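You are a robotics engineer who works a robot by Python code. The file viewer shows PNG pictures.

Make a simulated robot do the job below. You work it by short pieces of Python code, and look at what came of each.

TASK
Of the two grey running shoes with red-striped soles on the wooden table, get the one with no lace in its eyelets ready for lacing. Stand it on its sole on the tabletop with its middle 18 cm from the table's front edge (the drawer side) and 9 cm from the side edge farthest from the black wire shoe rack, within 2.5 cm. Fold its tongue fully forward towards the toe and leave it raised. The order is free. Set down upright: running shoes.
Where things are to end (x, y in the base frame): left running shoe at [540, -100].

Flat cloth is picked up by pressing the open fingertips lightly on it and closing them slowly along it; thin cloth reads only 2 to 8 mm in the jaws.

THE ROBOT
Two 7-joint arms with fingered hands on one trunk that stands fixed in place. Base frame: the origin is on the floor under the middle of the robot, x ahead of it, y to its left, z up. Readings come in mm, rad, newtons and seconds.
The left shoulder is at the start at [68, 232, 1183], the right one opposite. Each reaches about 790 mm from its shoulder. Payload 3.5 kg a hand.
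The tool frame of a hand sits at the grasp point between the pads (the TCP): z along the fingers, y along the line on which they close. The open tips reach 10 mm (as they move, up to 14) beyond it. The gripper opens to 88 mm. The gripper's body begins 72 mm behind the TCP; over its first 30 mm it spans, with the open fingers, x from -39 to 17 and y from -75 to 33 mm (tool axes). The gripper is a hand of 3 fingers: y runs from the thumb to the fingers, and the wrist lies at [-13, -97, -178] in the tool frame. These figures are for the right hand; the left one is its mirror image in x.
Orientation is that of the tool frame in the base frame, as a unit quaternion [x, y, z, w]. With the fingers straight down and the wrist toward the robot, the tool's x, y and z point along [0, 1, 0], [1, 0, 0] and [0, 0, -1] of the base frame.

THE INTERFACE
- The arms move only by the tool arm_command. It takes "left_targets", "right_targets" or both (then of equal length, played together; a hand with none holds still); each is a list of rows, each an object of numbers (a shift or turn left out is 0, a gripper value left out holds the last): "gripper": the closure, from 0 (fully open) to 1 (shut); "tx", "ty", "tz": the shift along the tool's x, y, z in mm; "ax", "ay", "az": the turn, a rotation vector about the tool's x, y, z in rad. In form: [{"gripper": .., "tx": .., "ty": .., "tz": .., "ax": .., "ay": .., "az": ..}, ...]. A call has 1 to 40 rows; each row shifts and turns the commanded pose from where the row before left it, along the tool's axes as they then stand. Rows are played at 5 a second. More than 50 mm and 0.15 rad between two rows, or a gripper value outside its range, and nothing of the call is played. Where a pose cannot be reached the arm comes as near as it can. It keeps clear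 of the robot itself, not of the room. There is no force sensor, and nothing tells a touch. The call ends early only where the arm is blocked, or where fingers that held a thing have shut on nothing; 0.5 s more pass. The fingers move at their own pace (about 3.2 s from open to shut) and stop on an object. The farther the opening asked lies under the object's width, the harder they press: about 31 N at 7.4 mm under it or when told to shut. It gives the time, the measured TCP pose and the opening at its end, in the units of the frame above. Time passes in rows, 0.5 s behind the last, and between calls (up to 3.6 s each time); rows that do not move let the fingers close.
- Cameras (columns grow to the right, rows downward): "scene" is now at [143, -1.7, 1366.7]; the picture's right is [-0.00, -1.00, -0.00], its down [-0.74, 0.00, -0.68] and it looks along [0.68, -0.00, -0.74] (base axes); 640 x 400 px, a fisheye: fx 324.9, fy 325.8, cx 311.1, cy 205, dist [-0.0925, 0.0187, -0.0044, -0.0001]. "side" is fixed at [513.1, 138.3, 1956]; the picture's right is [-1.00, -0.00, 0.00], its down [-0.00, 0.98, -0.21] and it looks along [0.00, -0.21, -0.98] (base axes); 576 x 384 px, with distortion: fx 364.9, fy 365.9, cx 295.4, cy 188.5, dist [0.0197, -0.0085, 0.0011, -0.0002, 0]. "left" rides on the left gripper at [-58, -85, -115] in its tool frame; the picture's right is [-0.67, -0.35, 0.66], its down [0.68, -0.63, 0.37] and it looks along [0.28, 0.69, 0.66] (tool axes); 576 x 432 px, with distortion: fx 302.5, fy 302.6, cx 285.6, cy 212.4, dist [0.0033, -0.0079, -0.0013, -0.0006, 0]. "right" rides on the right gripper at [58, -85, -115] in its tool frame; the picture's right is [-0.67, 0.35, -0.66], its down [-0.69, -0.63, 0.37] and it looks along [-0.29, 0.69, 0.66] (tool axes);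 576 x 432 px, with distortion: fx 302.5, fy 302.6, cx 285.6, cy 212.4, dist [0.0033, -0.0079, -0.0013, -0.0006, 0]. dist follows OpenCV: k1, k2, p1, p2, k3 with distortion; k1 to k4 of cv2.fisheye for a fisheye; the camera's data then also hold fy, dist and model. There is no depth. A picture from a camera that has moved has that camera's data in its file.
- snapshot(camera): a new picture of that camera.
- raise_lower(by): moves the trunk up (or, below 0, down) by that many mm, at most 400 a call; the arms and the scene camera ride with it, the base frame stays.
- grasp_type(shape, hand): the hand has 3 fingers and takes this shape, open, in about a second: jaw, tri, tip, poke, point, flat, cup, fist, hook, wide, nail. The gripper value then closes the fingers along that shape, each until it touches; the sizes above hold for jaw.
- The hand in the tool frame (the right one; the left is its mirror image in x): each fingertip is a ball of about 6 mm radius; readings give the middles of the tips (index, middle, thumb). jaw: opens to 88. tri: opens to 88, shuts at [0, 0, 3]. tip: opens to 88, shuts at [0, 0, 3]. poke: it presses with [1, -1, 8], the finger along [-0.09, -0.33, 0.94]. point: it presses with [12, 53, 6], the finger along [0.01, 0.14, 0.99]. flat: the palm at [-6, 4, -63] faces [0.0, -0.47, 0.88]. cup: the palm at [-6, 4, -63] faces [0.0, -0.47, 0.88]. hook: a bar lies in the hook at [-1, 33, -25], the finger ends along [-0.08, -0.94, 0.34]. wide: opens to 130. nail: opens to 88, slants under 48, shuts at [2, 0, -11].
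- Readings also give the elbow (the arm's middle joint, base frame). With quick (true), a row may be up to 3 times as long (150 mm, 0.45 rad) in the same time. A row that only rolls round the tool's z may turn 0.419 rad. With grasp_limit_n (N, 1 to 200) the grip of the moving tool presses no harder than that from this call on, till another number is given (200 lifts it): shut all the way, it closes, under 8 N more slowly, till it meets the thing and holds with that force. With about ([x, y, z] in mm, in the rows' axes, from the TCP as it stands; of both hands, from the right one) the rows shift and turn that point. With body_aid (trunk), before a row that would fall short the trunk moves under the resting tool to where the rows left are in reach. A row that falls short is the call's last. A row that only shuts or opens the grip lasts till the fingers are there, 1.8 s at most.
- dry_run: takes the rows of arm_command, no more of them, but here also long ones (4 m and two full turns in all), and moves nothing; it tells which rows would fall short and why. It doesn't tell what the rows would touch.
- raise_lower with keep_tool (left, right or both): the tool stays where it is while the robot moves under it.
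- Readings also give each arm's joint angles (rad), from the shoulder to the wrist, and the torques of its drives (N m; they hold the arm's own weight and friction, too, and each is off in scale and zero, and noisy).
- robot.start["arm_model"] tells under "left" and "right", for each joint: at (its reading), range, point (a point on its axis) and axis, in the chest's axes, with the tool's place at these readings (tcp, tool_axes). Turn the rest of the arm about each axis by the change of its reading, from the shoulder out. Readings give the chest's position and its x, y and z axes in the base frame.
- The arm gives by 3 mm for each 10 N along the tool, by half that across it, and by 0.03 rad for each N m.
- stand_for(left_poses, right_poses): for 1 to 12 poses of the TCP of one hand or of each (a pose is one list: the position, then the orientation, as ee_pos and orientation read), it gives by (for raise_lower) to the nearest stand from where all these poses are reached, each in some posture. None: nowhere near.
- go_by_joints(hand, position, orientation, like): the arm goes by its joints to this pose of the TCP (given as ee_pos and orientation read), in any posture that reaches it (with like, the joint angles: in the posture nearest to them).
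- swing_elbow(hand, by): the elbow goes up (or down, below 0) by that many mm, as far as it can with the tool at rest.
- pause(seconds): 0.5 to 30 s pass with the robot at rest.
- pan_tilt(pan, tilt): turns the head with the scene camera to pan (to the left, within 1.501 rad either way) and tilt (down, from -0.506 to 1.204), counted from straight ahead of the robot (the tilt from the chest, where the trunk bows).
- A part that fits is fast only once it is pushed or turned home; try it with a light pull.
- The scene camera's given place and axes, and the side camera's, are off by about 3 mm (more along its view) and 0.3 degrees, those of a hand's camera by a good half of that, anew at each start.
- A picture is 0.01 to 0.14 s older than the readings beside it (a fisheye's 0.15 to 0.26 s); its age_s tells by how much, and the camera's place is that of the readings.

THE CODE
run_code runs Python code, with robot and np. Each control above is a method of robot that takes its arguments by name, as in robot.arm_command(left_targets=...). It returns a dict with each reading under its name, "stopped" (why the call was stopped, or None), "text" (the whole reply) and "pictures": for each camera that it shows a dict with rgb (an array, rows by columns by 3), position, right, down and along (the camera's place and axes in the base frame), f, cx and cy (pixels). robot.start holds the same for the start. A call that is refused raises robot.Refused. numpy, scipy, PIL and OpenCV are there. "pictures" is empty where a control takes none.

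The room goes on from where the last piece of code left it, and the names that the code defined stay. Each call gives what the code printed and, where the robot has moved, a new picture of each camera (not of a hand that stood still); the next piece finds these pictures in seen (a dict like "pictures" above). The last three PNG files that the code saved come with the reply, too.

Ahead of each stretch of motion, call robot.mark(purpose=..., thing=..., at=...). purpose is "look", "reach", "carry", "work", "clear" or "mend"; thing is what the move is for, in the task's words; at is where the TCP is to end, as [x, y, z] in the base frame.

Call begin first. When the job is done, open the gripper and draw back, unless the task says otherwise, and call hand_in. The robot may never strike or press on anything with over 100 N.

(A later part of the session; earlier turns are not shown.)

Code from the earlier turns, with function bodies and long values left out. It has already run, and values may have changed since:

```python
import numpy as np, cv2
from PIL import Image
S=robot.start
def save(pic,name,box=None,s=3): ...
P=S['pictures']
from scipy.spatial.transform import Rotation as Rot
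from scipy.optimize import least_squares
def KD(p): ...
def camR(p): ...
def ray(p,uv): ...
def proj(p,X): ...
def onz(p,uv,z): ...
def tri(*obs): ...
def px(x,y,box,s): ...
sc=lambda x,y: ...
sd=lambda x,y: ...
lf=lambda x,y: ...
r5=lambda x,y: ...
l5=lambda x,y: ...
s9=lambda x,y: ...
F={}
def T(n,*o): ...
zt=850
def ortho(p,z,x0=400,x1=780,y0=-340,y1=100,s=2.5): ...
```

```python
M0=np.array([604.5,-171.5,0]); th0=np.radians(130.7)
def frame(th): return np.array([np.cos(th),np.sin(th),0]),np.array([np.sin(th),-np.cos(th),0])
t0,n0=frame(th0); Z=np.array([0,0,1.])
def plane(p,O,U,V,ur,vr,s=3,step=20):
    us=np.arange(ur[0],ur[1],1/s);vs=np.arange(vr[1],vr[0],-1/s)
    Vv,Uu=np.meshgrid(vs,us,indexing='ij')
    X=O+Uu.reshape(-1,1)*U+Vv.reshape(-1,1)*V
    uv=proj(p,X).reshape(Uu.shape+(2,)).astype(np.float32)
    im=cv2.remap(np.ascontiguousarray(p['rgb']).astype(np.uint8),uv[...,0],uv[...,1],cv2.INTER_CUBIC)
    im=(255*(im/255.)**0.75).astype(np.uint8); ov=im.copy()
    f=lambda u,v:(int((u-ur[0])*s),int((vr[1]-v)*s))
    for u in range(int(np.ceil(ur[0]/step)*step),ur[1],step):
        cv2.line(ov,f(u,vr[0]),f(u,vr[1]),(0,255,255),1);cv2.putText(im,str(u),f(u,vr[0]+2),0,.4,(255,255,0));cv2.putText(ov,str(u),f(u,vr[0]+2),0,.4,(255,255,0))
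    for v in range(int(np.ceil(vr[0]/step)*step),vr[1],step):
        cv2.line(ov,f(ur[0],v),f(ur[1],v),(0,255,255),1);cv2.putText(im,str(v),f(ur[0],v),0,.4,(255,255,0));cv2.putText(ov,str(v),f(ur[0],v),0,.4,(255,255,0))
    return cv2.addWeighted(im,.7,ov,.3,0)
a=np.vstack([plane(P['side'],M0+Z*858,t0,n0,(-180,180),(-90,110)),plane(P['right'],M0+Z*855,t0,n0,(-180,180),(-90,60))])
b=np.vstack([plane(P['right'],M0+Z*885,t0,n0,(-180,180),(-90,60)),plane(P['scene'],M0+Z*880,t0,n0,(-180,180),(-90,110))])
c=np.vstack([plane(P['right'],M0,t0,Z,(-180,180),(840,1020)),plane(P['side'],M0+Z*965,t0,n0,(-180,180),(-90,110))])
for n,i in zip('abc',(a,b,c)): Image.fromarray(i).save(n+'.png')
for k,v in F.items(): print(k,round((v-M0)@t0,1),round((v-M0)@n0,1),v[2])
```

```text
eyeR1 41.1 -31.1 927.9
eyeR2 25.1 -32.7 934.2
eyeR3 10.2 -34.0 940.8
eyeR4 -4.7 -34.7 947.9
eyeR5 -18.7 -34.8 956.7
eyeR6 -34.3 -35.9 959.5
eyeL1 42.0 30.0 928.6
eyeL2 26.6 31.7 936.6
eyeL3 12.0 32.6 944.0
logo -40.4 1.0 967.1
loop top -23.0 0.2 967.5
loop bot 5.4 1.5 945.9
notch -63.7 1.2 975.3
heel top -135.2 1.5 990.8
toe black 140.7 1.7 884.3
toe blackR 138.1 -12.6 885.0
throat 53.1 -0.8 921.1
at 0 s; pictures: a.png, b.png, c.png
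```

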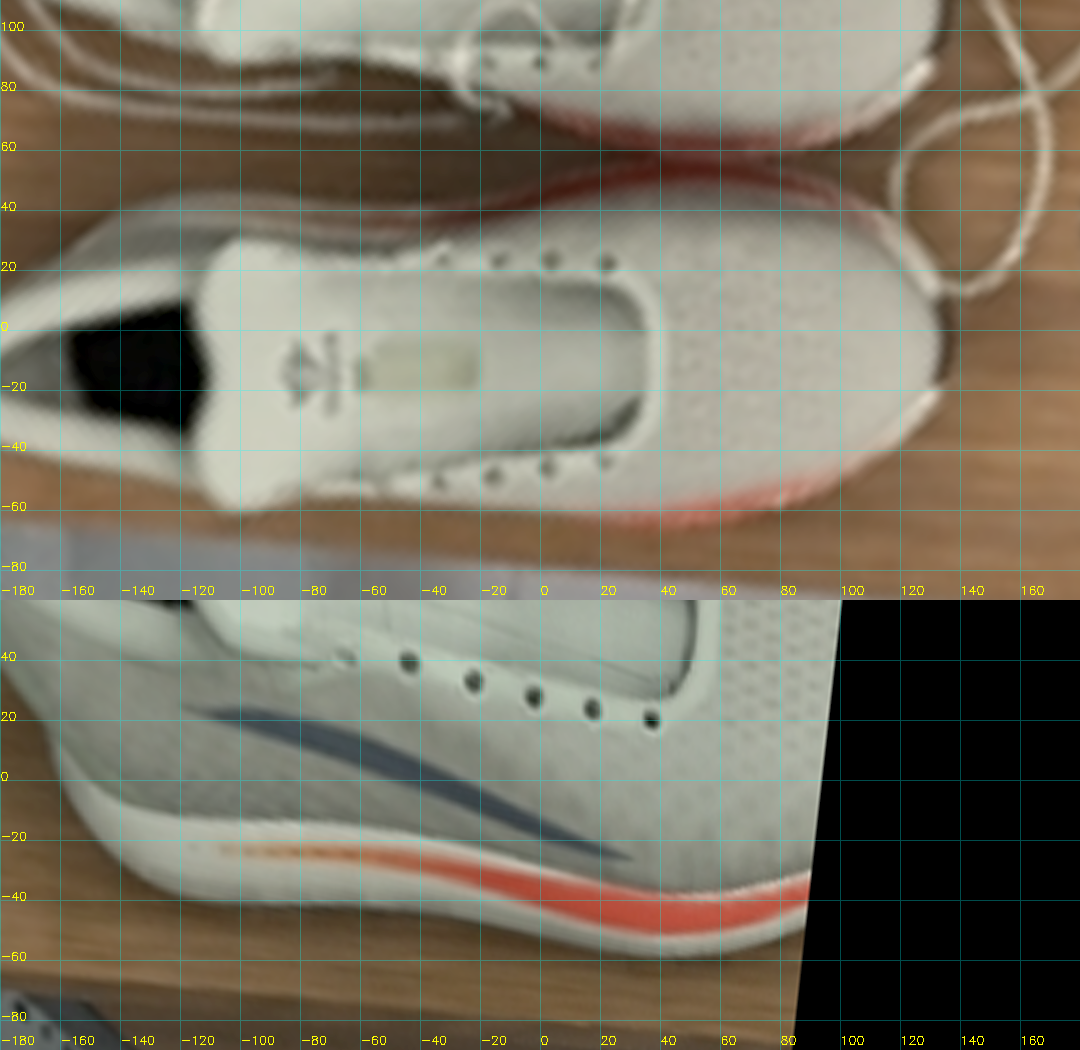

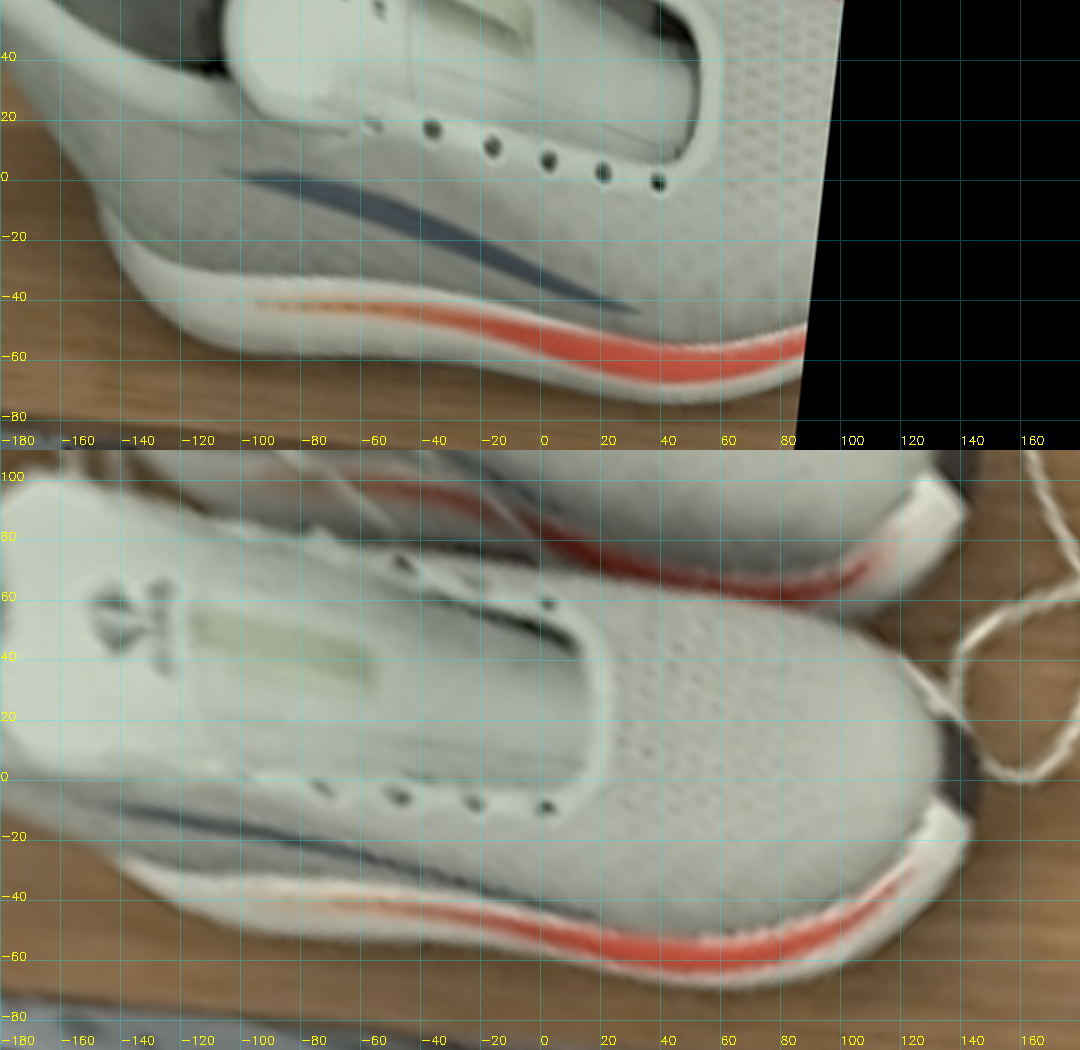

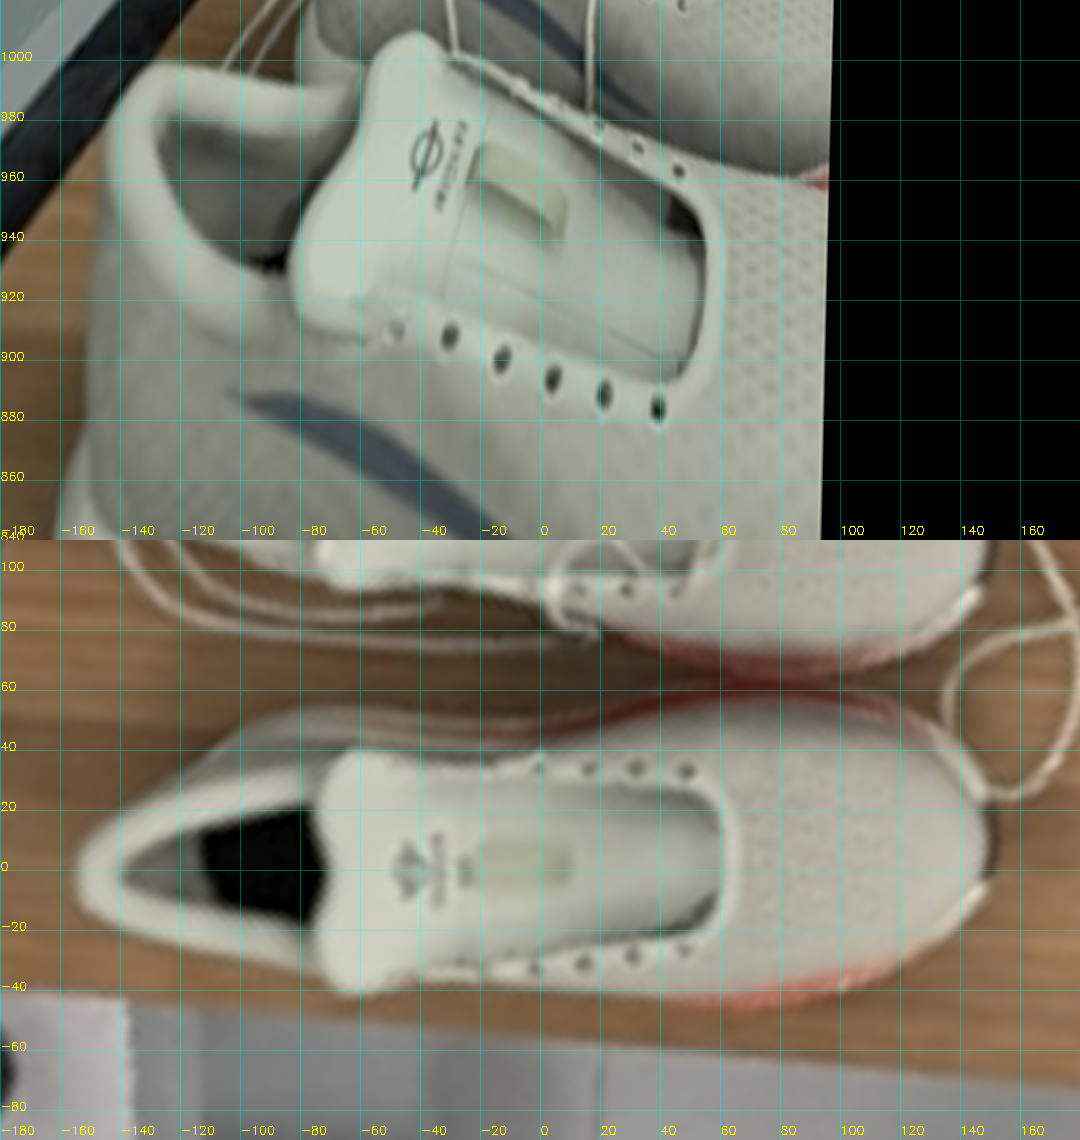

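```python
from scipy.spatial.transform import Slerp
from scipy.interpolate import CubicSpline, PchipInterpolator
cur={'p':np.array(S['right_ee_pos'],float),'R':Rot.from_quat(S['right_orientation'])}
def Rdown(th):
    t,n=frame(th); return Rot.from_matrix(np.c_[t,n,-Z])
def rows_from(poses,p=None,R=None):
    p=cur['p'] if p is None else p; R=cur['R'] if R is None else R; rows=[]
    for q in poses:
        d=R.inv().apply(q[0]-p); w=(R.inv()*q[1]).as_rotvec()
        r=dict(zip(('tx','ty','tz','ax','ay','az'),map(float,np.r_[d,w])))
        if len(q)>2 and q[2] is not None: r['gripper']=float(q[2])
        rows.append(r); p,R=q[0],q[1]
    return rows
def path(pts,R1,n,g=None,p=None,R=None):
    p=cur['p'] if p is None else p; R=cur['R'] if R is None else R
    pts=np.array([p]+list(pts),float); s=np.r_[0,np.cumsum(np.linalg.norm(np.diff(pts,axis=0),axis=1))]; s/=s[-1]
    f=PchipInterpolator(s,pts); sl=Slerp([0,1],Rot.concatenate([R,R1]))
    u=np.arange(1,n+1)/n; u=np.clip(0.4*u+0.6*(3*u**2-2*u**3),0,1)
    return [(f(x),sl(x),g) for x in u]
def show(r):
    for k in ('stopped','t','right_ee_pos','right_orientation','right_grip_width','right_fingertips','right_elbow','right_joint angles','right_joint torques'): print(k,r.get(k))
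def go(poses,**kw):
    global last
    last=robot.arm_command(right_targets=rows_from(poses),**kw)
    cur['p'],cur['R']=np.array(poses[-1][0]),poses[-1][1]
    show(last); print('err',(np.array(last['right_ee_pos'])-cur['p']).round(1),(Rot.from_quat(last['right_orientation'])*cur['R'].inv()).as_rotvec().round(3))
    return last
G=M0-10*t0-0.5*n0+Z*922; RG=Rdown(th0)
pre=path([G+Z*150+np.array([-30,-30,0]),G+Z*75],RG,14,g=0.17)
full=pre+path([G],RG,6,p=pre[-1][0],R=RG)
print(G); print(robot.dry_run(right_targets=rows_from(full))['text'])
th1=np.radians(138); t1,n1=frame(th1); C1=np.array([537,-103,0.]); M1=C1+4*t1
R1=Rdown(th1); G1=M1-10*t1+Z*922
Rt=Rot.from_rotvec(-n1*np.radians(-25))*R1
print(Rt.apply([0,0,1]),t1)
test=[(G,RG),(G1,R1),(G1+Z*80,R1),(M1-65*t1+Z*960,Rt),(M1+0*t1+Z*1010,Rt),(M1+110*t1+Z*1000,Rt)]
print(robot.dry_run(right_targets=rows_from(test))['text'])
```

```text
[ 610.64191687 -179.40739256  922.        ]
right hand would fall short: row 10, 11, 12, 13, 14, 16, 18, 19 (row 10: joint 1, 2 at its end (1 is at the shoulder); short by 21.0 mm and 0.052 rad; another posture of the arm reaches the last pose; with body_aid the robot looks for a place from which the rows are in reach)
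right fingertips at the last pose, as now bent (base frame): [[645.0, -142.0, 923.0], [655.0, -152.0, 922.0], [573.0, -211.0, 924.0]]
[-0.31406657  0.28278681 -0.90630779] [-0.74314483  0.66913061  0.        ]
right hand would fall short: row 1, 2, 3, 4, 5, 6 (row 1: joint 1, 2 at its end (1 is at the shoulder); short by 106.0 mm and 0.192 rad; another posture of the arm reaches the last pose; with body_aid the robot looks for a place from which the rows are in reach)
right fingertips at the last pose, as now bent (base frame): [[481.0, 15.0, 1003.0], [491.0, 7.0, 996.0], [419.0, -62.0, 1001.0]]
at 0 s; pictures: scene, side
```

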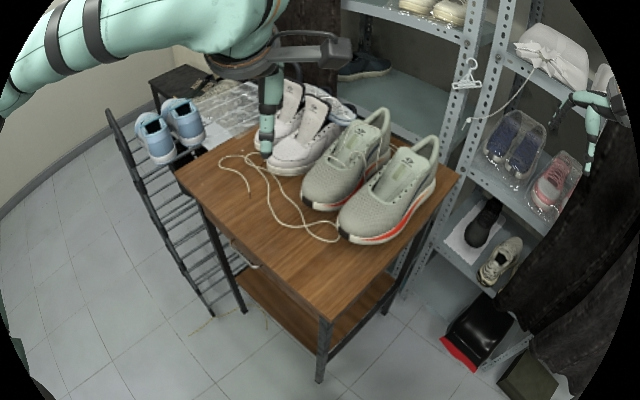

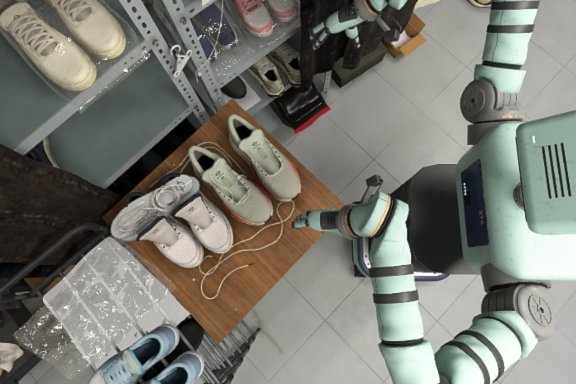

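```python
AM=S['arm_model']
def fk(q,side='right',st=None):
    st=st or S
    m=AM[side]; Rc=np.array(st['chest axes']).T; pc=np.array(st['chest position'])
    R=np.eye(3);p=np.zeros(3);J=[]
    for i in range(7):
        pt=np.array(m['point'][i]);ax=np.array(m['axis'][i]);ax=ax/np.linalg.norm(ax)
        J.append(pc+Rc@(R@pt+p))
        Ri=Rot.from_rotvec(ax*(q[i]-m['at'][i])).as_matrix()
        p=p+R@(pt-Ri@pt);R=R@Ri
    return pc+Rc@(R@np.array(m['tcp'])+p),Rot.from_matrix(Rc@R@np.array(m['tool_axes']).T),np.array(J)
q0=np.array(S['right_joint angles'])
p_,R_,J_=fk(q0);print(p_,R_.as_quat(),J_.round())
def ik(p,R,qi,side='right',w=0.5):
    lo,hi=np.array(AM[side]['range']).T
    def f(q):
        a,b,_=fk(q,side); return np.r_[a-p,200*(b*R.inv()).as_rotvec(),w*(q-qi)]
    r=least_squares(f,np.clip(qi,lo+.021,hi-.021),bounds=(lo+.02,hi-.02),max_nfev=60)
    return r.x,np.linalg.norm(r.fun[:6])
rng=np.random.default_rng(0); lo,hi=np.array(AM['right']['range']).T
sols=[]
for i in range(70):
    q,e=ik(G,RG,rng.uniform(lo,hi) if i>20 else q0+rng.normal(0,.6,7))
    if e<1: sols.append(q)
sols.sort(key=lambda q:np.linalg.norm(q-q0))
for q in sols: print(q.round(2),'d',np.linalg.norm(q-q0).round(2),'margin',np.minimum(q-lo,hi-q).min().round(2),'elbow',fk(q)[2][3].round())
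```

```text
[ 419.69173529 -364.31524176 1191.55764478] [0.70729592 0.70691613 0.00115176 0.00085622] [[  48. -172. 1157.]
 [  58. -239. 1158.]
 [  49. -312. 1211.]
 [  55. -479. 1343.]
 [ 146. -460. 1364.]
 [ 322. -377. 1369.]
 [ 356. -377. 1325.]]
[ 1.06  0.83 -0.73  1.42  1.59 -1.27  0.27] d 1.96 margin 1.1 elbow [ 302. -401. 1067.]
[ 1.03  0.8  -0.67  1.42  1.57 -1.32  0.27] d 1.97 margin 1.1 elbow [ 300. -396. 1058.]
[ 1.12  0.89 -0.85  1.42  1.63 -1.18  0.27] d 1.97 margin 1.09 elbow [ 304. -407. 1085.]
[ 1.03  0.8  -0.66  1.42  1.56 -1.32  0.27] d 1.97 margin 1.1 elbow [ 300. -396. 1057.]
[ 1.03  0.8  -0.66  1.42  1.56 -1.32  0.27] d 1.97 margin 1.1 elbow [ 300. -396. 1057.]
[ 1.12  0.89 -0.86  1.42  1.63 -1.17  0.27] d 1.97 margin 1.09 elbow [ 304. -407. 1087.]
[ 1.03  0.8  -0.65  1.42  1.56 -1.33  0.27] d 1.97 margin 1.1 elbow [ 300. -395. 1055.]
[ 1.13  0.89 -0.87  1.42  1.63 -1.17  0.27] d 1.97 margin 1.09 elbow [ 304. -408. 1088.]
[ 1.02  0.79 -0.64  1.42  1.56 -1.34  0.27] d 1.97 margin 1.1 elbow [ 300. -394. 1054.]
[ 1.17  0.93 -0.96  1.42  1.66 -1.1   0.27] d 2.0 margin 1.09 elbow [ 306. -411. 1102.]
[ 1.18  0.93 -0.97  1.42  1.66 -1.1   0.27] d 2.0 margin 1.09 elbow [ 306. -411. 1103.]
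[ 1.18  0.93 -0.97  1.42  1.67 -1.09  0.26] d 2.0 margin 1.09 elbow [ 306. -411. 1103.]
[ 0.97  0.71 -0.51  1.41  1.51 -1.45  0.27] d 2.02 margin 1.1 elbow [ 298. -381. 1033.]
[ 0.97  0.71 -0.5   1.41  1.5  -1.46  0.27] d 2.02 margin 1.1 elbow [ 297. -380. 1031.]
[ 0.95  0.68 -0.46  1.41  1.49 -1.49  0.27] d 2.04 margin 1.08 elbow [ 297. -376. 1026.]
[ 0.95  0.67 -0.44  1.41  1.48 -1.51  0.26] d 2.05 margin 1.07 elbow [ 296. -373. 1022.]
[ 1.28  0.98 -1.15  1.43  1.73 -0.97  0.25] d 2.09 margin 1.09 elbow [ 310. -414. 1130.]
[ 1.28  0.98 -1.15  1.43  1.73 -0.97  0.25] d 2.09 margin 1.09 elbow [ 310. -414. 1130.]
[ 1.28  0.98 -1.16  1.43  1.73 -0.97  0.25] d 2.09 margin 1.09 elbow [ 310. -414. 1130.]
[ 1.29  0.98 -1.17  1.43  1.73 -0.96  0.25] d 2.1 margin 1.09 elbow [ 310. -414. 1132.]
[ 0.92  0.6  -0.34  1.41  1.44 -1.59  0.25] d 2.12 margin 1.0 elbow [ 295. -360. 1009.]
[ 0.89  0.49 -0.19  1.41  1.37 -1.71  0.23] d 2.25 margin 0.89 elbow [ 293. -335.  990.]
[ 0.89  0.47 -0.17  1.41  1.35 -1.73  0.23] d 2.28 margin 0.87 elbow [ 293. -331.  987.]
[ 1.64  1.02 -1.74  1.43  1.98 -0.61  0.11] d 2.6 margin 0.83 elbow [ 322. -398. 1206.]
[ 1.68  1.01 -1.81  1.43  2.02 -0.56  0.07] d 2.68 margin 0.76 elbow [ 324. -394. 1215.]
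[ 1.79  0.98 -2.    1.43  2.19 -0.45 -0.05] d 2.92 margin 0.57 elbow [ 328. -380. 1237.]
[ 0.94  0.02  0.42  1.41  0.97 -2.09 -0.  ] d 3.0 margin 0.42 elbow [ 294. -212.  967.]
[ 1.84  0.95 -2.08  1.42  2.3  -0.4  -0.14] d 3.04 margin 0.48 elbow [ 330. -372. 1247.]
[ 1.9   0.92 -2.18  1.42  2.46 -0.35 -0.27] d 3.21 margin 0.38 elbow [ 332. -362. 1257.]
[ 1.93  0.9  -2.25  1.42  2.59 -0.32 -0.38] d 3.33 margin 0.27 elbow [ 333. -355. 1264.]
[ 1.09 -0.2   0.8   1.42  0.65 -2.13 -0.26] d 3.5 margin 0.2 elbow [ 300. -147.  994.]
[ 1.1  -0.21  0.81  1.42  0.64 -2.13 -0.27] d 3.51 margin 0.19 elbow [ 300. -146.  995.]
[ 1.31 -0.33  1.21  1.43  0.3  -2.04 -0.56] d 3.99 margin 0.07 elbow [ 308. -103. 1038.]
[ 1.35 -0.34  1.27  1.43  0.25 -2.02 -0.6 ] d 4.07 margin 0.06 elbow [ 309.  -98. 1047.]
[0.93 0.04 0.38 1.41 2.73 2.08 1.75] d 4.15 margin 0.13 elbow [ 294. -219.  966.]
[ 2.07  0.76 -2.55  1.41  0.25  0.29  1.85] d 4.28 margin 0.02 elbow [ 340. -313. 1290.]
[ 1.2  -0.28  1.    1.42  2.18  2.1   1.3 ] d 4.4 margin 0.12 elbow [ 304. -123. 1015.]
[ 1.78 -0.32  1.98  1.43  1.8   1.7   1.03] d 4.62 margin 0.08 elbow [ 325.  -73. 1141.]
[ 2.07 -0.1   2.55  1.41  1.61  1.31  0.98] d 4.67 margin 0.02 elbow [ 338. -100. 1228.]
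[ 2.07 -0.1   2.55  1.41  1.61  1.31  0.98] d 4.67 margin 0.02 elbow [ 338. -100. 1228.]
[ 2.07 -0.1   2.55  1.41  1.61  1.31  0.98] d 4.67 margin 0.02 elbow [ 338. -100. 1228.]
[ 1.89  0.92 -2.18  1.42 -0.86  0.35  2.69] d 4.91 margin 0.31 elbow [ 332. -362. 1257.]
[ 1.53  1.02 -1.56  1.43 -1.63  0.71  2.94] d 5.33 margin 0.06 elbow [ 318. -407. 1184.]
[ 1.37  1.   -1.29  1.43 -1.83  0.88  2.91] d 5.44 margin 0.09 elbow [ 313. -413. 1150.]
[ 0.96  0.7  -0.48  1.41 -2.49  1.47  2.56] d 6.01 margin 0.37 elbow [ 297. -378. 1029.]
[ 0.89  0.48 -0.17  1.4  -2.84  1.73  2.31] d 6.38 margin 0.02 elbow [ 293. -332.  988.]
[ 0.89  0.48 -0.17  1.4  -2.84  1.73  2.31] d 6.38 margin 0.02 elbow [ 293. -332.  988.]
[ 2.06  0.78 -2.52  1.41 -2.84 -0.28 -1.08] d 6.46 margin 0.02 elbow [ 339. -318. 1289.]
at 0 s; pictures: none, as the robot has not moved
```

```python
PRE=G+Z*95
qg,_=ik(G,RG,np.array([1.2,0.95,-1.0,1.43,1.7,-1.05,0.26]))
qp,e=ik(PRE,RG,qg);print(qp.round(2),e)
for u in np.linspace(0,1,11):
    p_,R_,J_=fk(q0+(qp-q0)*u);print(round(u,1),p_.round(),R_.apply([0,0,1]).round(2),'elbow',J_[3].round(),'wrist',J_[5].round())
q=qg
for p_,R_ in test:
    q,e=ik(p_,R_,q);print(q.round(2),round(e,1),fk(q)[2][[3,5]].round().tolist())
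print('left joints',fk(np.array(S['left_joint angles']),'left')[2].round())
print('hanger',tri((P['scene'],(466,83)),(P['side'],(181,64)),(P['right'],(327,115))))
print('pink shoe',tri((P['scene'],(546,190)),(P['side'],(260,25))))
print('bag',tri((P['scene'],(516,42)),(P['right'],(436,94))))
save(P['scene'],'a.png',(420,0,640,300),4);save(P['side'],'b.png',(140,0,440,150),4)
```

```text
[ 1.37  1.01 -0.99  1.45  1.85 -1.24  0.35] 0.0005870103487734465
0.0 [ 420. -364. 1192.] [ 0.  0. -1.] elbow [  55. -479. 1343.] wrist [ 322. -377. 1369.]
0.1 [ 437. -382. 1184.] [ 0.03  0.06 -1.  ] elbow [  65. -499. 1313.] wrist [ 334. -407. 1357.]
0.2 [ 456. -392. 1169.] [ 0.05  0.11 -0.99] elbow [  81. -514. 1284.] wrist [ 350. -429. 1339.]
0.3 [ 477. -394. 1151.] [ 0.06  0.16 -0.99] elbow [ 103. -523. 1255.] wrist [ 372. -442. 1317.]
0.4 [ 500. -386. 1129.] [ 0.05  0.18 -0.98] elbow [ 129. -525. 1229.] wrist [ 397. -445. 1294.]
0.5 [ 523. -370. 1106.] [ 0.04  0.2  -0.98] elbow [ 158. -522. 1206.] wrist [ 425. -437. 1270.]
0.6 [ 546. -344. 1084.] [ 0.02  0.2  -0.98] elbow [ 190. -512. 1187.] wrist [ 454. -418. 1249.]
0.7 [ 567. -310. 1063.] [-0.    0.18 -0.98] elbow [ 222. -496. 1173.] wrist [ 482. -389. 1230.]
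0.8 [ 586. -270. 1045.] [-0.01  0.14 -0.99] elbow [ 254. -474. 1164.] wrist [ 508. -350. 1214.]
0.9 [ 600. -226. 1029.] [-0.02  0.08 -1.  ] elbow [ 285. -447. 1159.] wrist [ 530. -304. 1203.]
1.0 [ 611. -179. 1017.] [ 0.  0. -1.] elbow [ 312. -416. 1159.] wrist [ 545. -252. 1195.]
[ 1.2   0.94 -1.02  1.42  1.68 -1.06  0.26] 0.0 [[307.0, -412.0, 1110.0], [545.0, -252.0, 1100.0]]
[ 1.19  0.94 -1.05  1.72  1.55 -1.09  0.49] 0.0 [[307.0, -412.0, 1106.0], [486.0, -188.0, 1100.0]]
[ 1.34  1.   -1.02  1.76  1.73 -1.23  0.55] 0.0 [[312.0, -414.0, 1151.0], [486.0, -188.0, 1180.0]]
[ 1.19  0.83 -0.81  1.2   2.23 -1.4   0.13] 0.0 [[319.0, -389.0, 1095.0], [582.0, -274.0, 1116.0]]
[ 1.23  0.92 -0.84  1.52  2.17 -1.33  0.4 ] 0.0 [[313.0, -407.0, 1117.0], [534.0, -230.0, 1166.0]]
[ 1.2   0.9  -0.89  1.88  1.88 -1.2   0.77] 0.0 [[313.0, -403.0, 1105.0], [452.0, -157.0, 1156.0]]
left joints [[  48.  174. 1157.]
 [  69.  232. 1183.]
 [ 137.  273. 1226.]
 [ 310.  342. 1330.]
 [ 344.  253. 1343.]
 [ 363.   59. 1339.]
 [ 396.   59. 1295.]]
hanger (array([ 820. , -388.3, 1072.1]), [0.8, 0.3, 0.8])
pink shoe (array([ 630.4, -642.3,  892.8]), [4.9, 4.9])
bag (array([ 703.4, -424.6, 1243.9]), [3.8, 3.8])
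at 0 s; pictures: a.png, b.png
```

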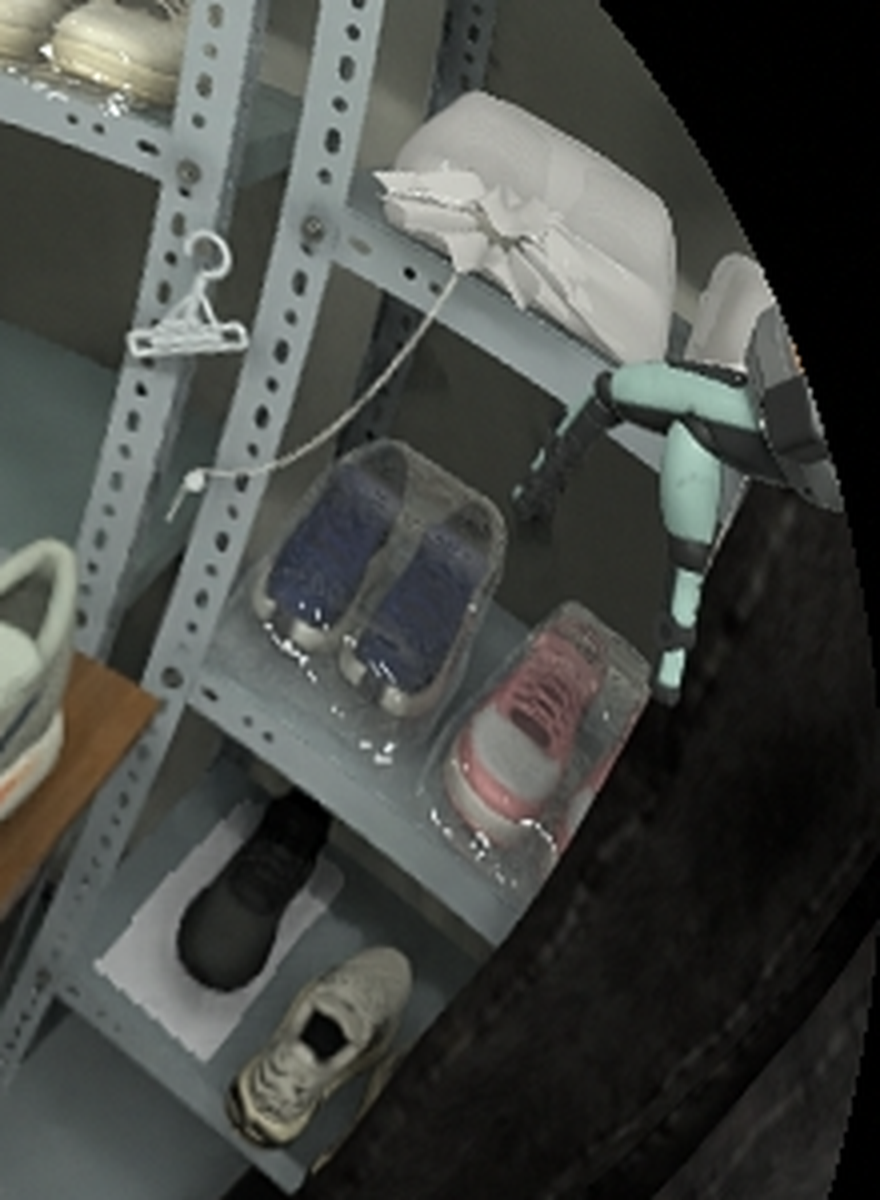

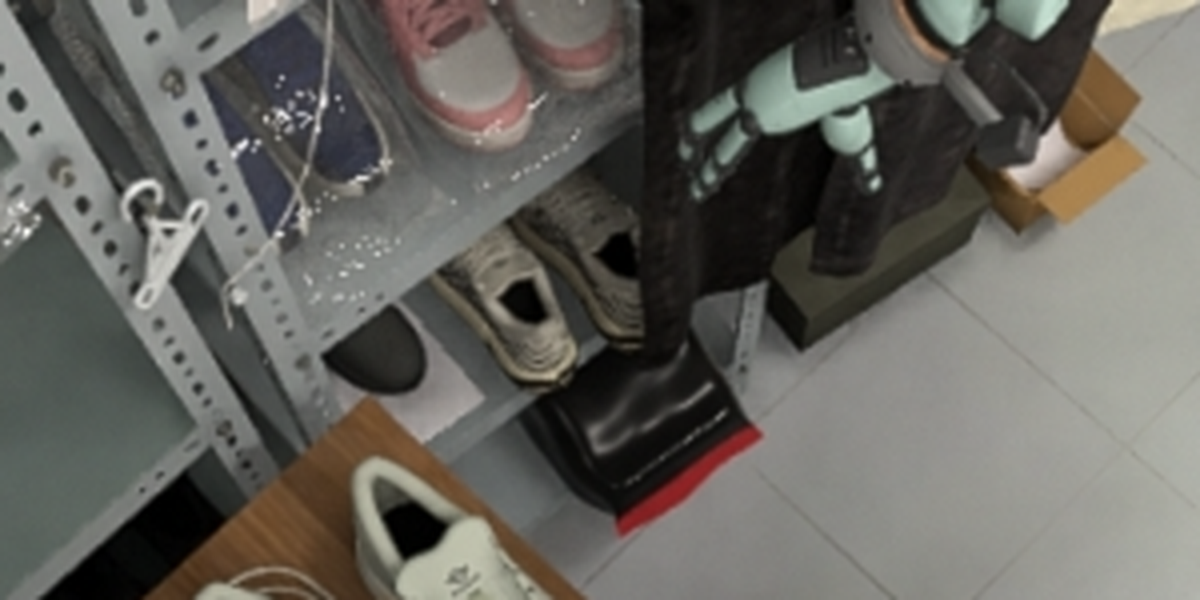

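```python
SH='grey running shoe with no lace'
robot.mark(purpose='reach',thing=SH,at=G.round().tolist())
r=robot.grasp_type(shape='wide',hand='right');print(r['right_fingertips'],r['right_grip_width'])
last=robot.go_by_joints(hand='right',position=PRE.tolist(),orientation=RG.as_quat().tolist(),like=qp.tolist())
show(last);cur['p']=PRE.copy();cur['R']=RG
print(PRE,RG.as_quat(),last['chest position'])
```

```text
[[4.6, 68.2, -9.6], [-8.9, 70.9, -10.2], [-1.7, -70.1, -12.0]] 125.4
stopped None
t 3.8
right_ee_pos [610.2, -179.3, 1017.0]
right_orientation [0.416, 0.909, -0.001, 0.001]
right_grip_width 129.8
right_fingertips [[5.1, 71.4, -11.9], [-8.4, 71.0, -10.8], [1.3, -71.9, -12.9]]
right_elbow [311.1, -417.4, 1157.6]
right_joint angles [1.356, 1.014, -0.97, 1.475, 1.836, -1.26, 0.365]
right_joint torques [10.44, 3.89, 8.83, 0.42, -0.18, 0.15, 0.01]
[ 610.64191687 -179.40739256 1017.        ] [ 0.41707409  0.90887249  0.         -0.        ] [12.4, -0.0, 1162.0]
at 4 s; pictures: scene, right, side
```

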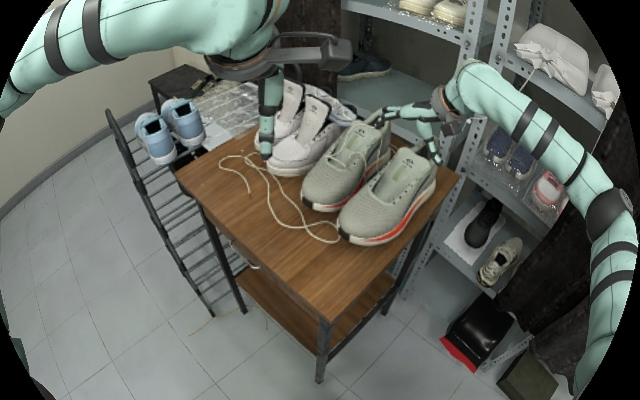

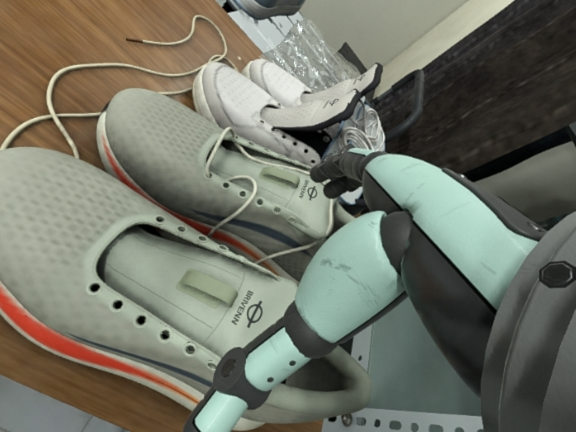

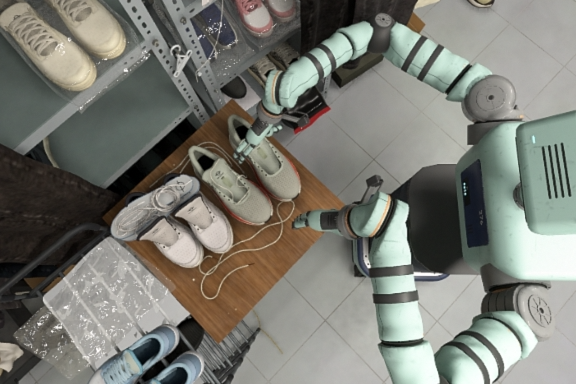

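```python
P1=dict(seen); P1['left']=robot.snapshot(camera='left')['pictures']['left']
def over(p,pts,name,box=None,s=3):
    im=p['rgb'];box=box or (0,0,im.shape[1],im.shape[0]);im=im[box[1]:box[3],box[0]:box[2]]
    im=np.array(Image.fromarray(im.astype(np.uint8)).resize((im.shape[1]*s,im.shape[0]*s),Image.LANCZOS))
    if len(pts):
        for u,v in proj(p,pts): cv2.circle(im,(int((u-box[0]+.5)*s),int((v-box[1]+.5)*s)),3,(255,0,255),-1)
    Image.fromarray(im).save(name)
def tips(r): return np.array(r['right_ee_pos'])+Rot.from_quat(r['right_orientation']).apply(r['right_fingertips'])
pts=np.array(list(F.values())+list(tips(last)))
over(P1['right'],pts,'a.png',(0,60,400,432),3)
over(P1['scene'],pts,'b.png',(320,60,500,250),6)
over(P1['left'],pts,'c.png',(340,0,576,250),4)
```

```text
at 4 s; pictures: a.png, b.png, c.png
```

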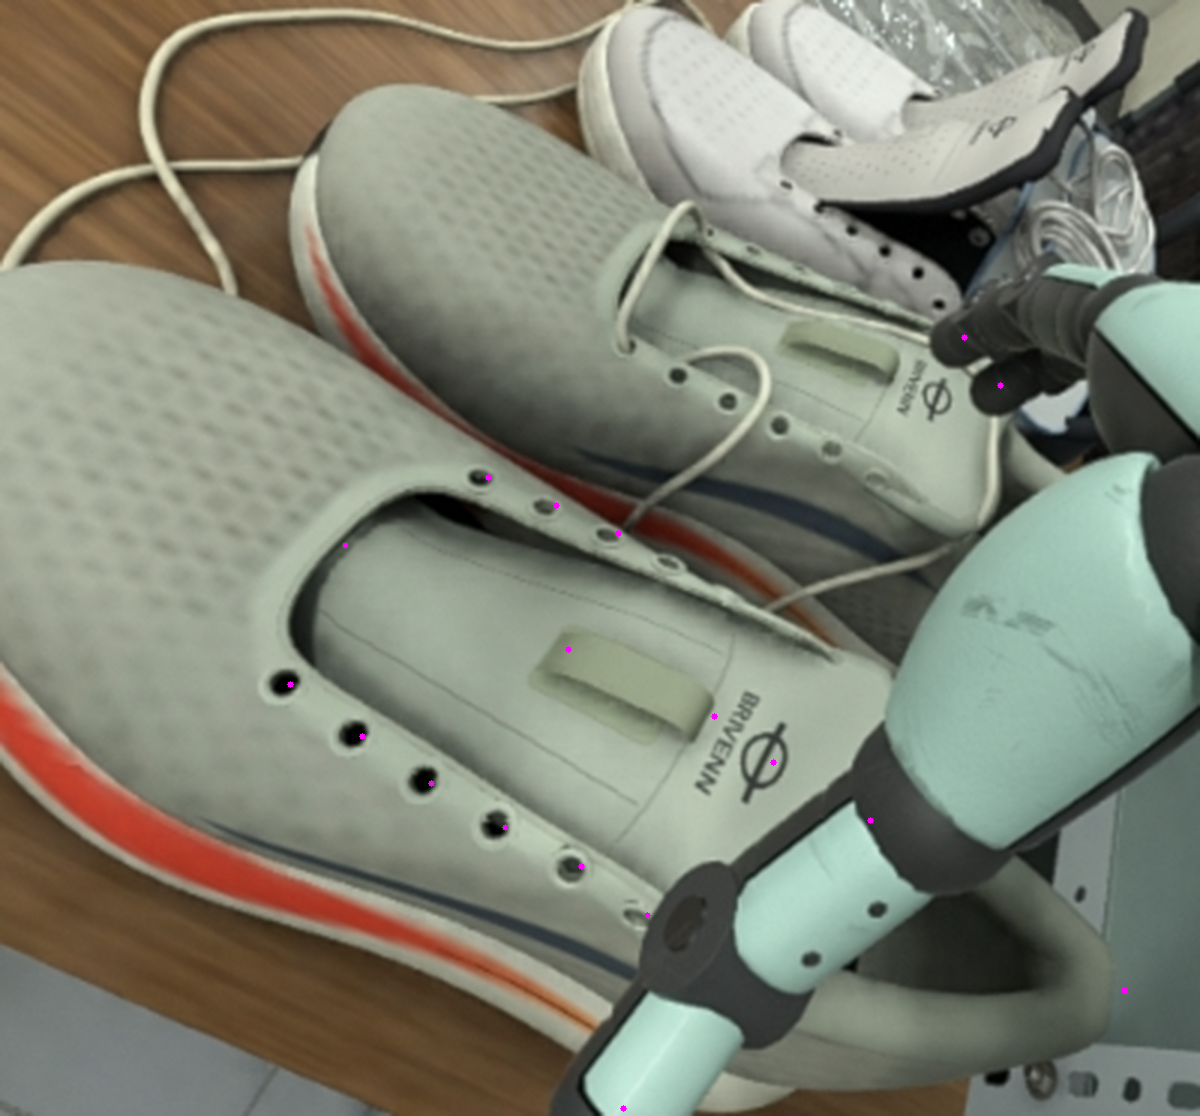

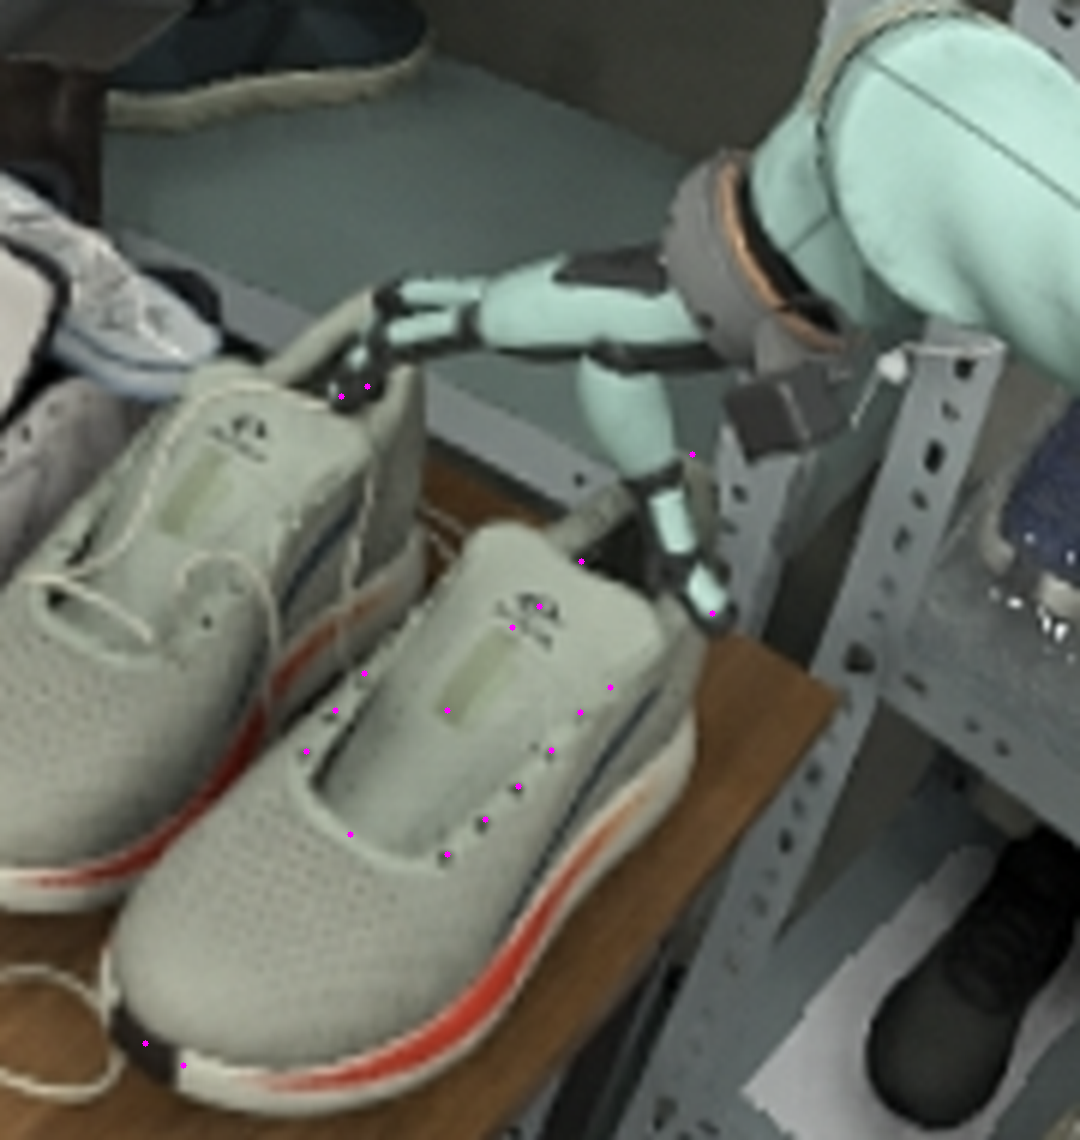

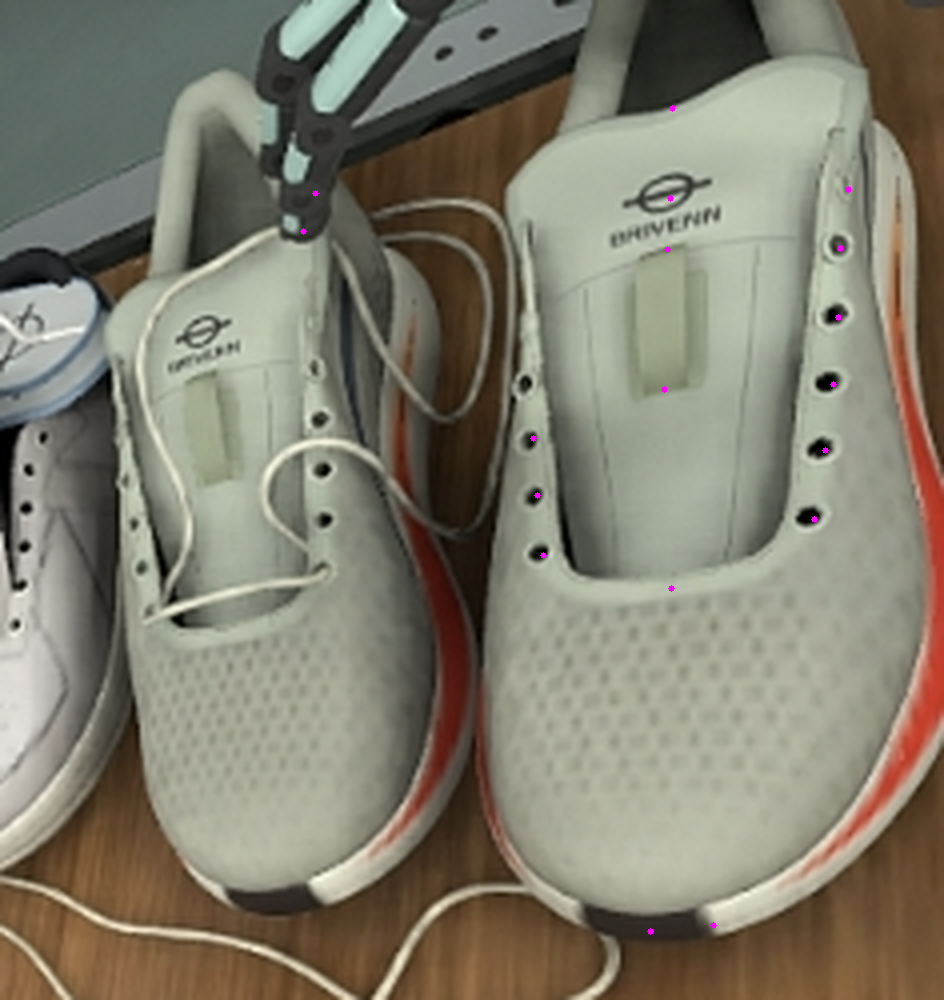

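```python
G=M0-9*t0-0.5*n0+Z*920
robot.mark(purpose='reach',thing=SH,at=G.round().tolist())
ps=path([G],RG,9,g=0.19)
print(robot.dry_run(right_targets=rows_from(ps))['text'])
go(ps+[(G,RG,0.6)],grasp_limit_n=20)
P2={c:robot.snapshot(camera=c)['pictures'][c] for c in ('left','scene','side','right')}
over(P2['left'],np.array(list(F.values())+list(tips(last))),'c.png',(340,0,576,250),4)
over(P2['scene'],np.array(list(F.values())+list(tips(last))),'b.png',(320,80,500,260),5)
```

```text
every row is in reach
right fingertips at the last pose, as now bent (base frame): [[661.0, -129.0, 932.0], [670.0, -139.0, 931.0], [556.0, -224.0, 933.0]]
stopped None
t 7.5
right_ee_pos [610.0, -177.7, 922.5]
right_orientation [0.414, 0.91, 0.0, 0.003]
right_grip_width 84.4
right_fingertips [[6.9, 47.6, 1.8], [-10.2, 44.3, 3.1], [-0.4, -48.6, 0.9]]
right_elbow [307.7, -413.7, 1109.3]
right_joint angles [1.189, 0.939, -0.99, 1.442, 1.663, -1.08, 0.271]
right_joint torques [8.58, 4.03, 6.5, 0.56, -0.41, -0.06, 0.19]
err [0.  0.9 2.5] [-0.003 -0.005  0.007]
at 7 s; pictures: scene, right, side, c.png, b.png
```

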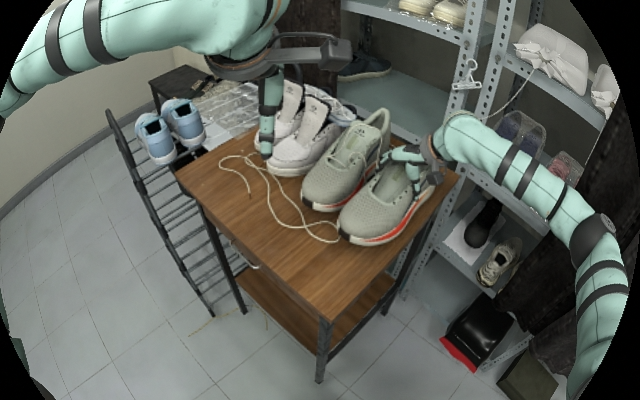

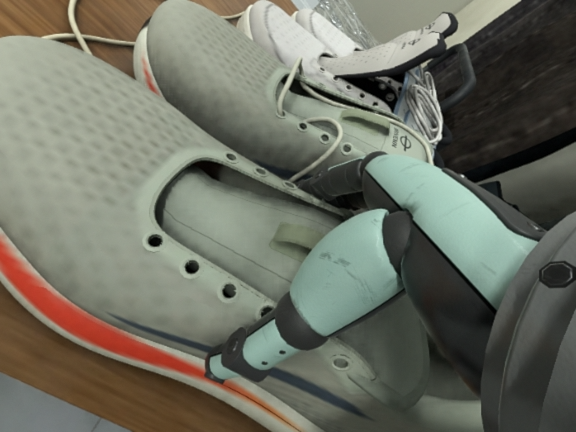

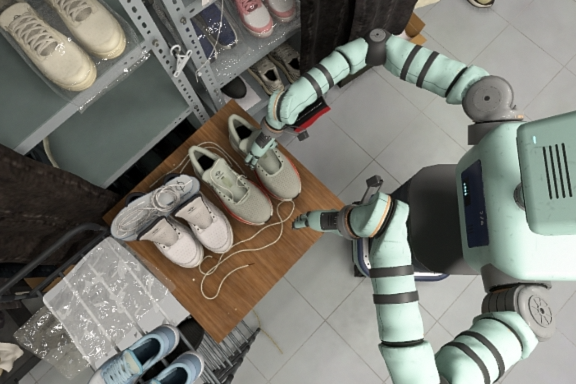

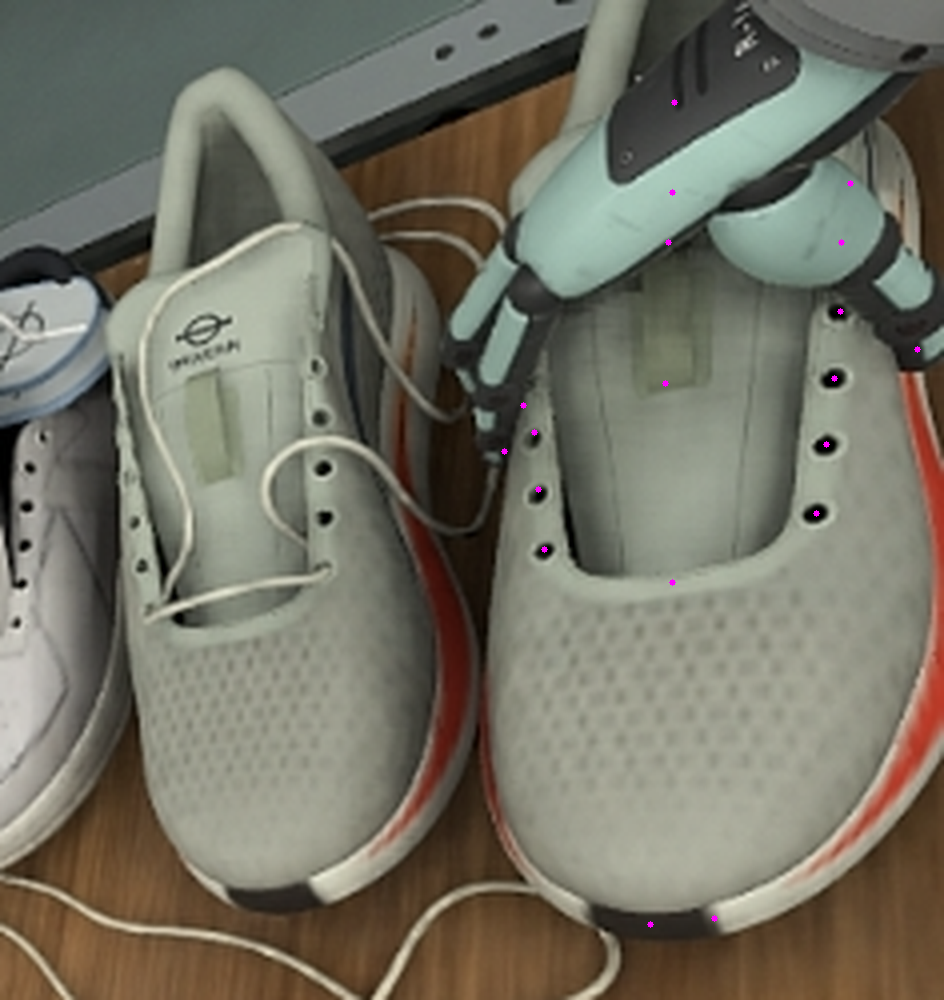

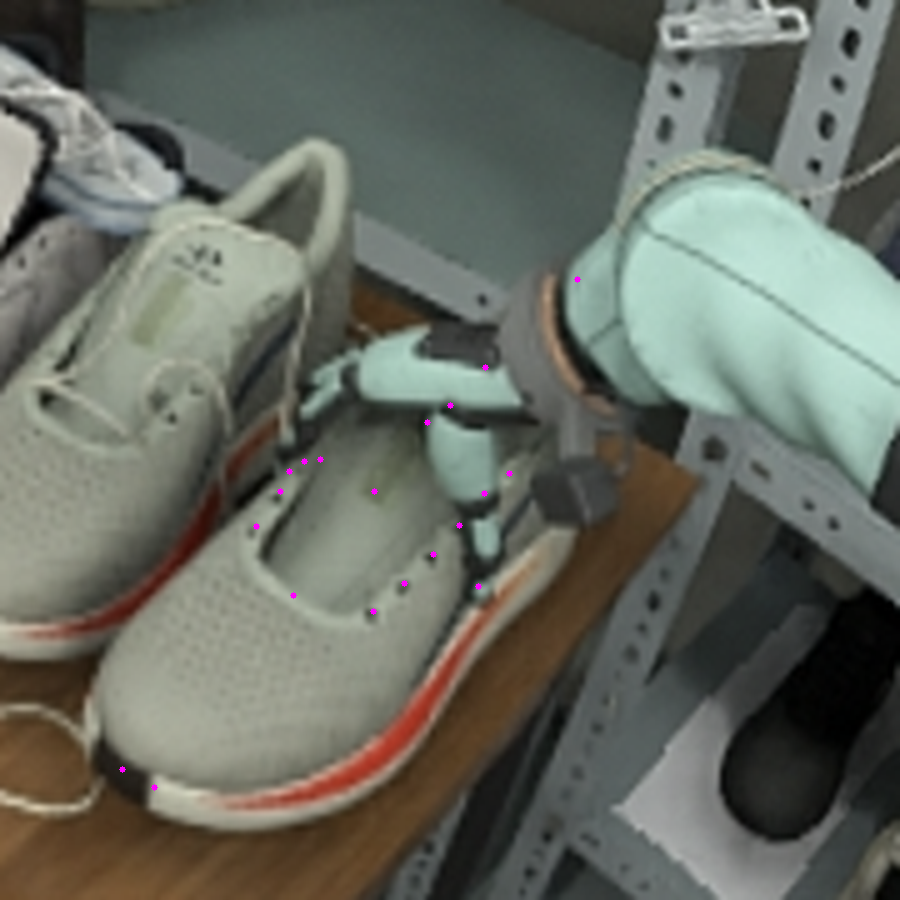

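```python
th1=np.radians(138); t1,n1=frame(th1); R1=Rdown(th1)
C1=np.array([537,-103,0.]); G1=C1-5*t1+Z*922.5
robot.mark(purpose='carry',thing=SH,at=G1.round().tolist())
A=G1-36*n1+Z*12
ps=[(G+Z*5-n0*0.5,RG),(G+Z*12-n0*2+t0*1,RG),(G+Z*18-n0*5+t0*4,RG)]
ps+=path([(ps[-1][0]+A)/2+Z*6-4*n1,A],R1,10,p=ps[-1][0],R=RG)
print(robot.dry_run(right_targets=rows_from(ps))['text'])
go(ps)
def snaps(): return {c:robot.snapshot(camera=c)['pictures'][c] for c in ('left','scene','side','right')}
P3=snaps()
Gm=np.array([610.0,-177.7,922.5])
def moved(r): return np.array(r['right_ee_pos'])+(Rot.from_quat(r['right_orientation'])*RG.inv()).apply(np.array(list(F.values()))-Gm)
over(P3['left'],moved(last),'c.png',(340,60,576,380),3)
over(P3['scene'],moved(last),'b.png',(270,120,470,320),5)
over(P3['side'],moved(last),'a.png',(220,110,360,250),7)
```

```text
every row is in reach
right fingertips at the last pose, as now bent (base frame): [[544.0, -93.0, 932.0], [554.0, -107.0, 931.0], [485.0, -169.0, 933.0]]
stopped None
t 10.7
right_ee_pos [515.6, -133.2, 934.1]
right_orientation [0.359, 0.933, -0.001, -0.001]
right_grip_width 76.7
right_fingertips [[6.1, 48.3, 1.5], [-10.3, 43.9, 4.1], [-0.8, -47.2, 2.1]]
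right_elbow [282.6, -439.8, 1115.1]
right_joint angles [1.148, 1.058, -1.007, 1.873, 1.567, -1.114, 0.529]
right_joint torques [9.69, 4.34, 10.45, 0.93, -0.35, 0.38, 0.03]
err [-1.  -0.1 -0.4] [-0.001  0.003 -0.002]
at 11 s; pictures: scene, right, side, c.png, b.png, a.png
```

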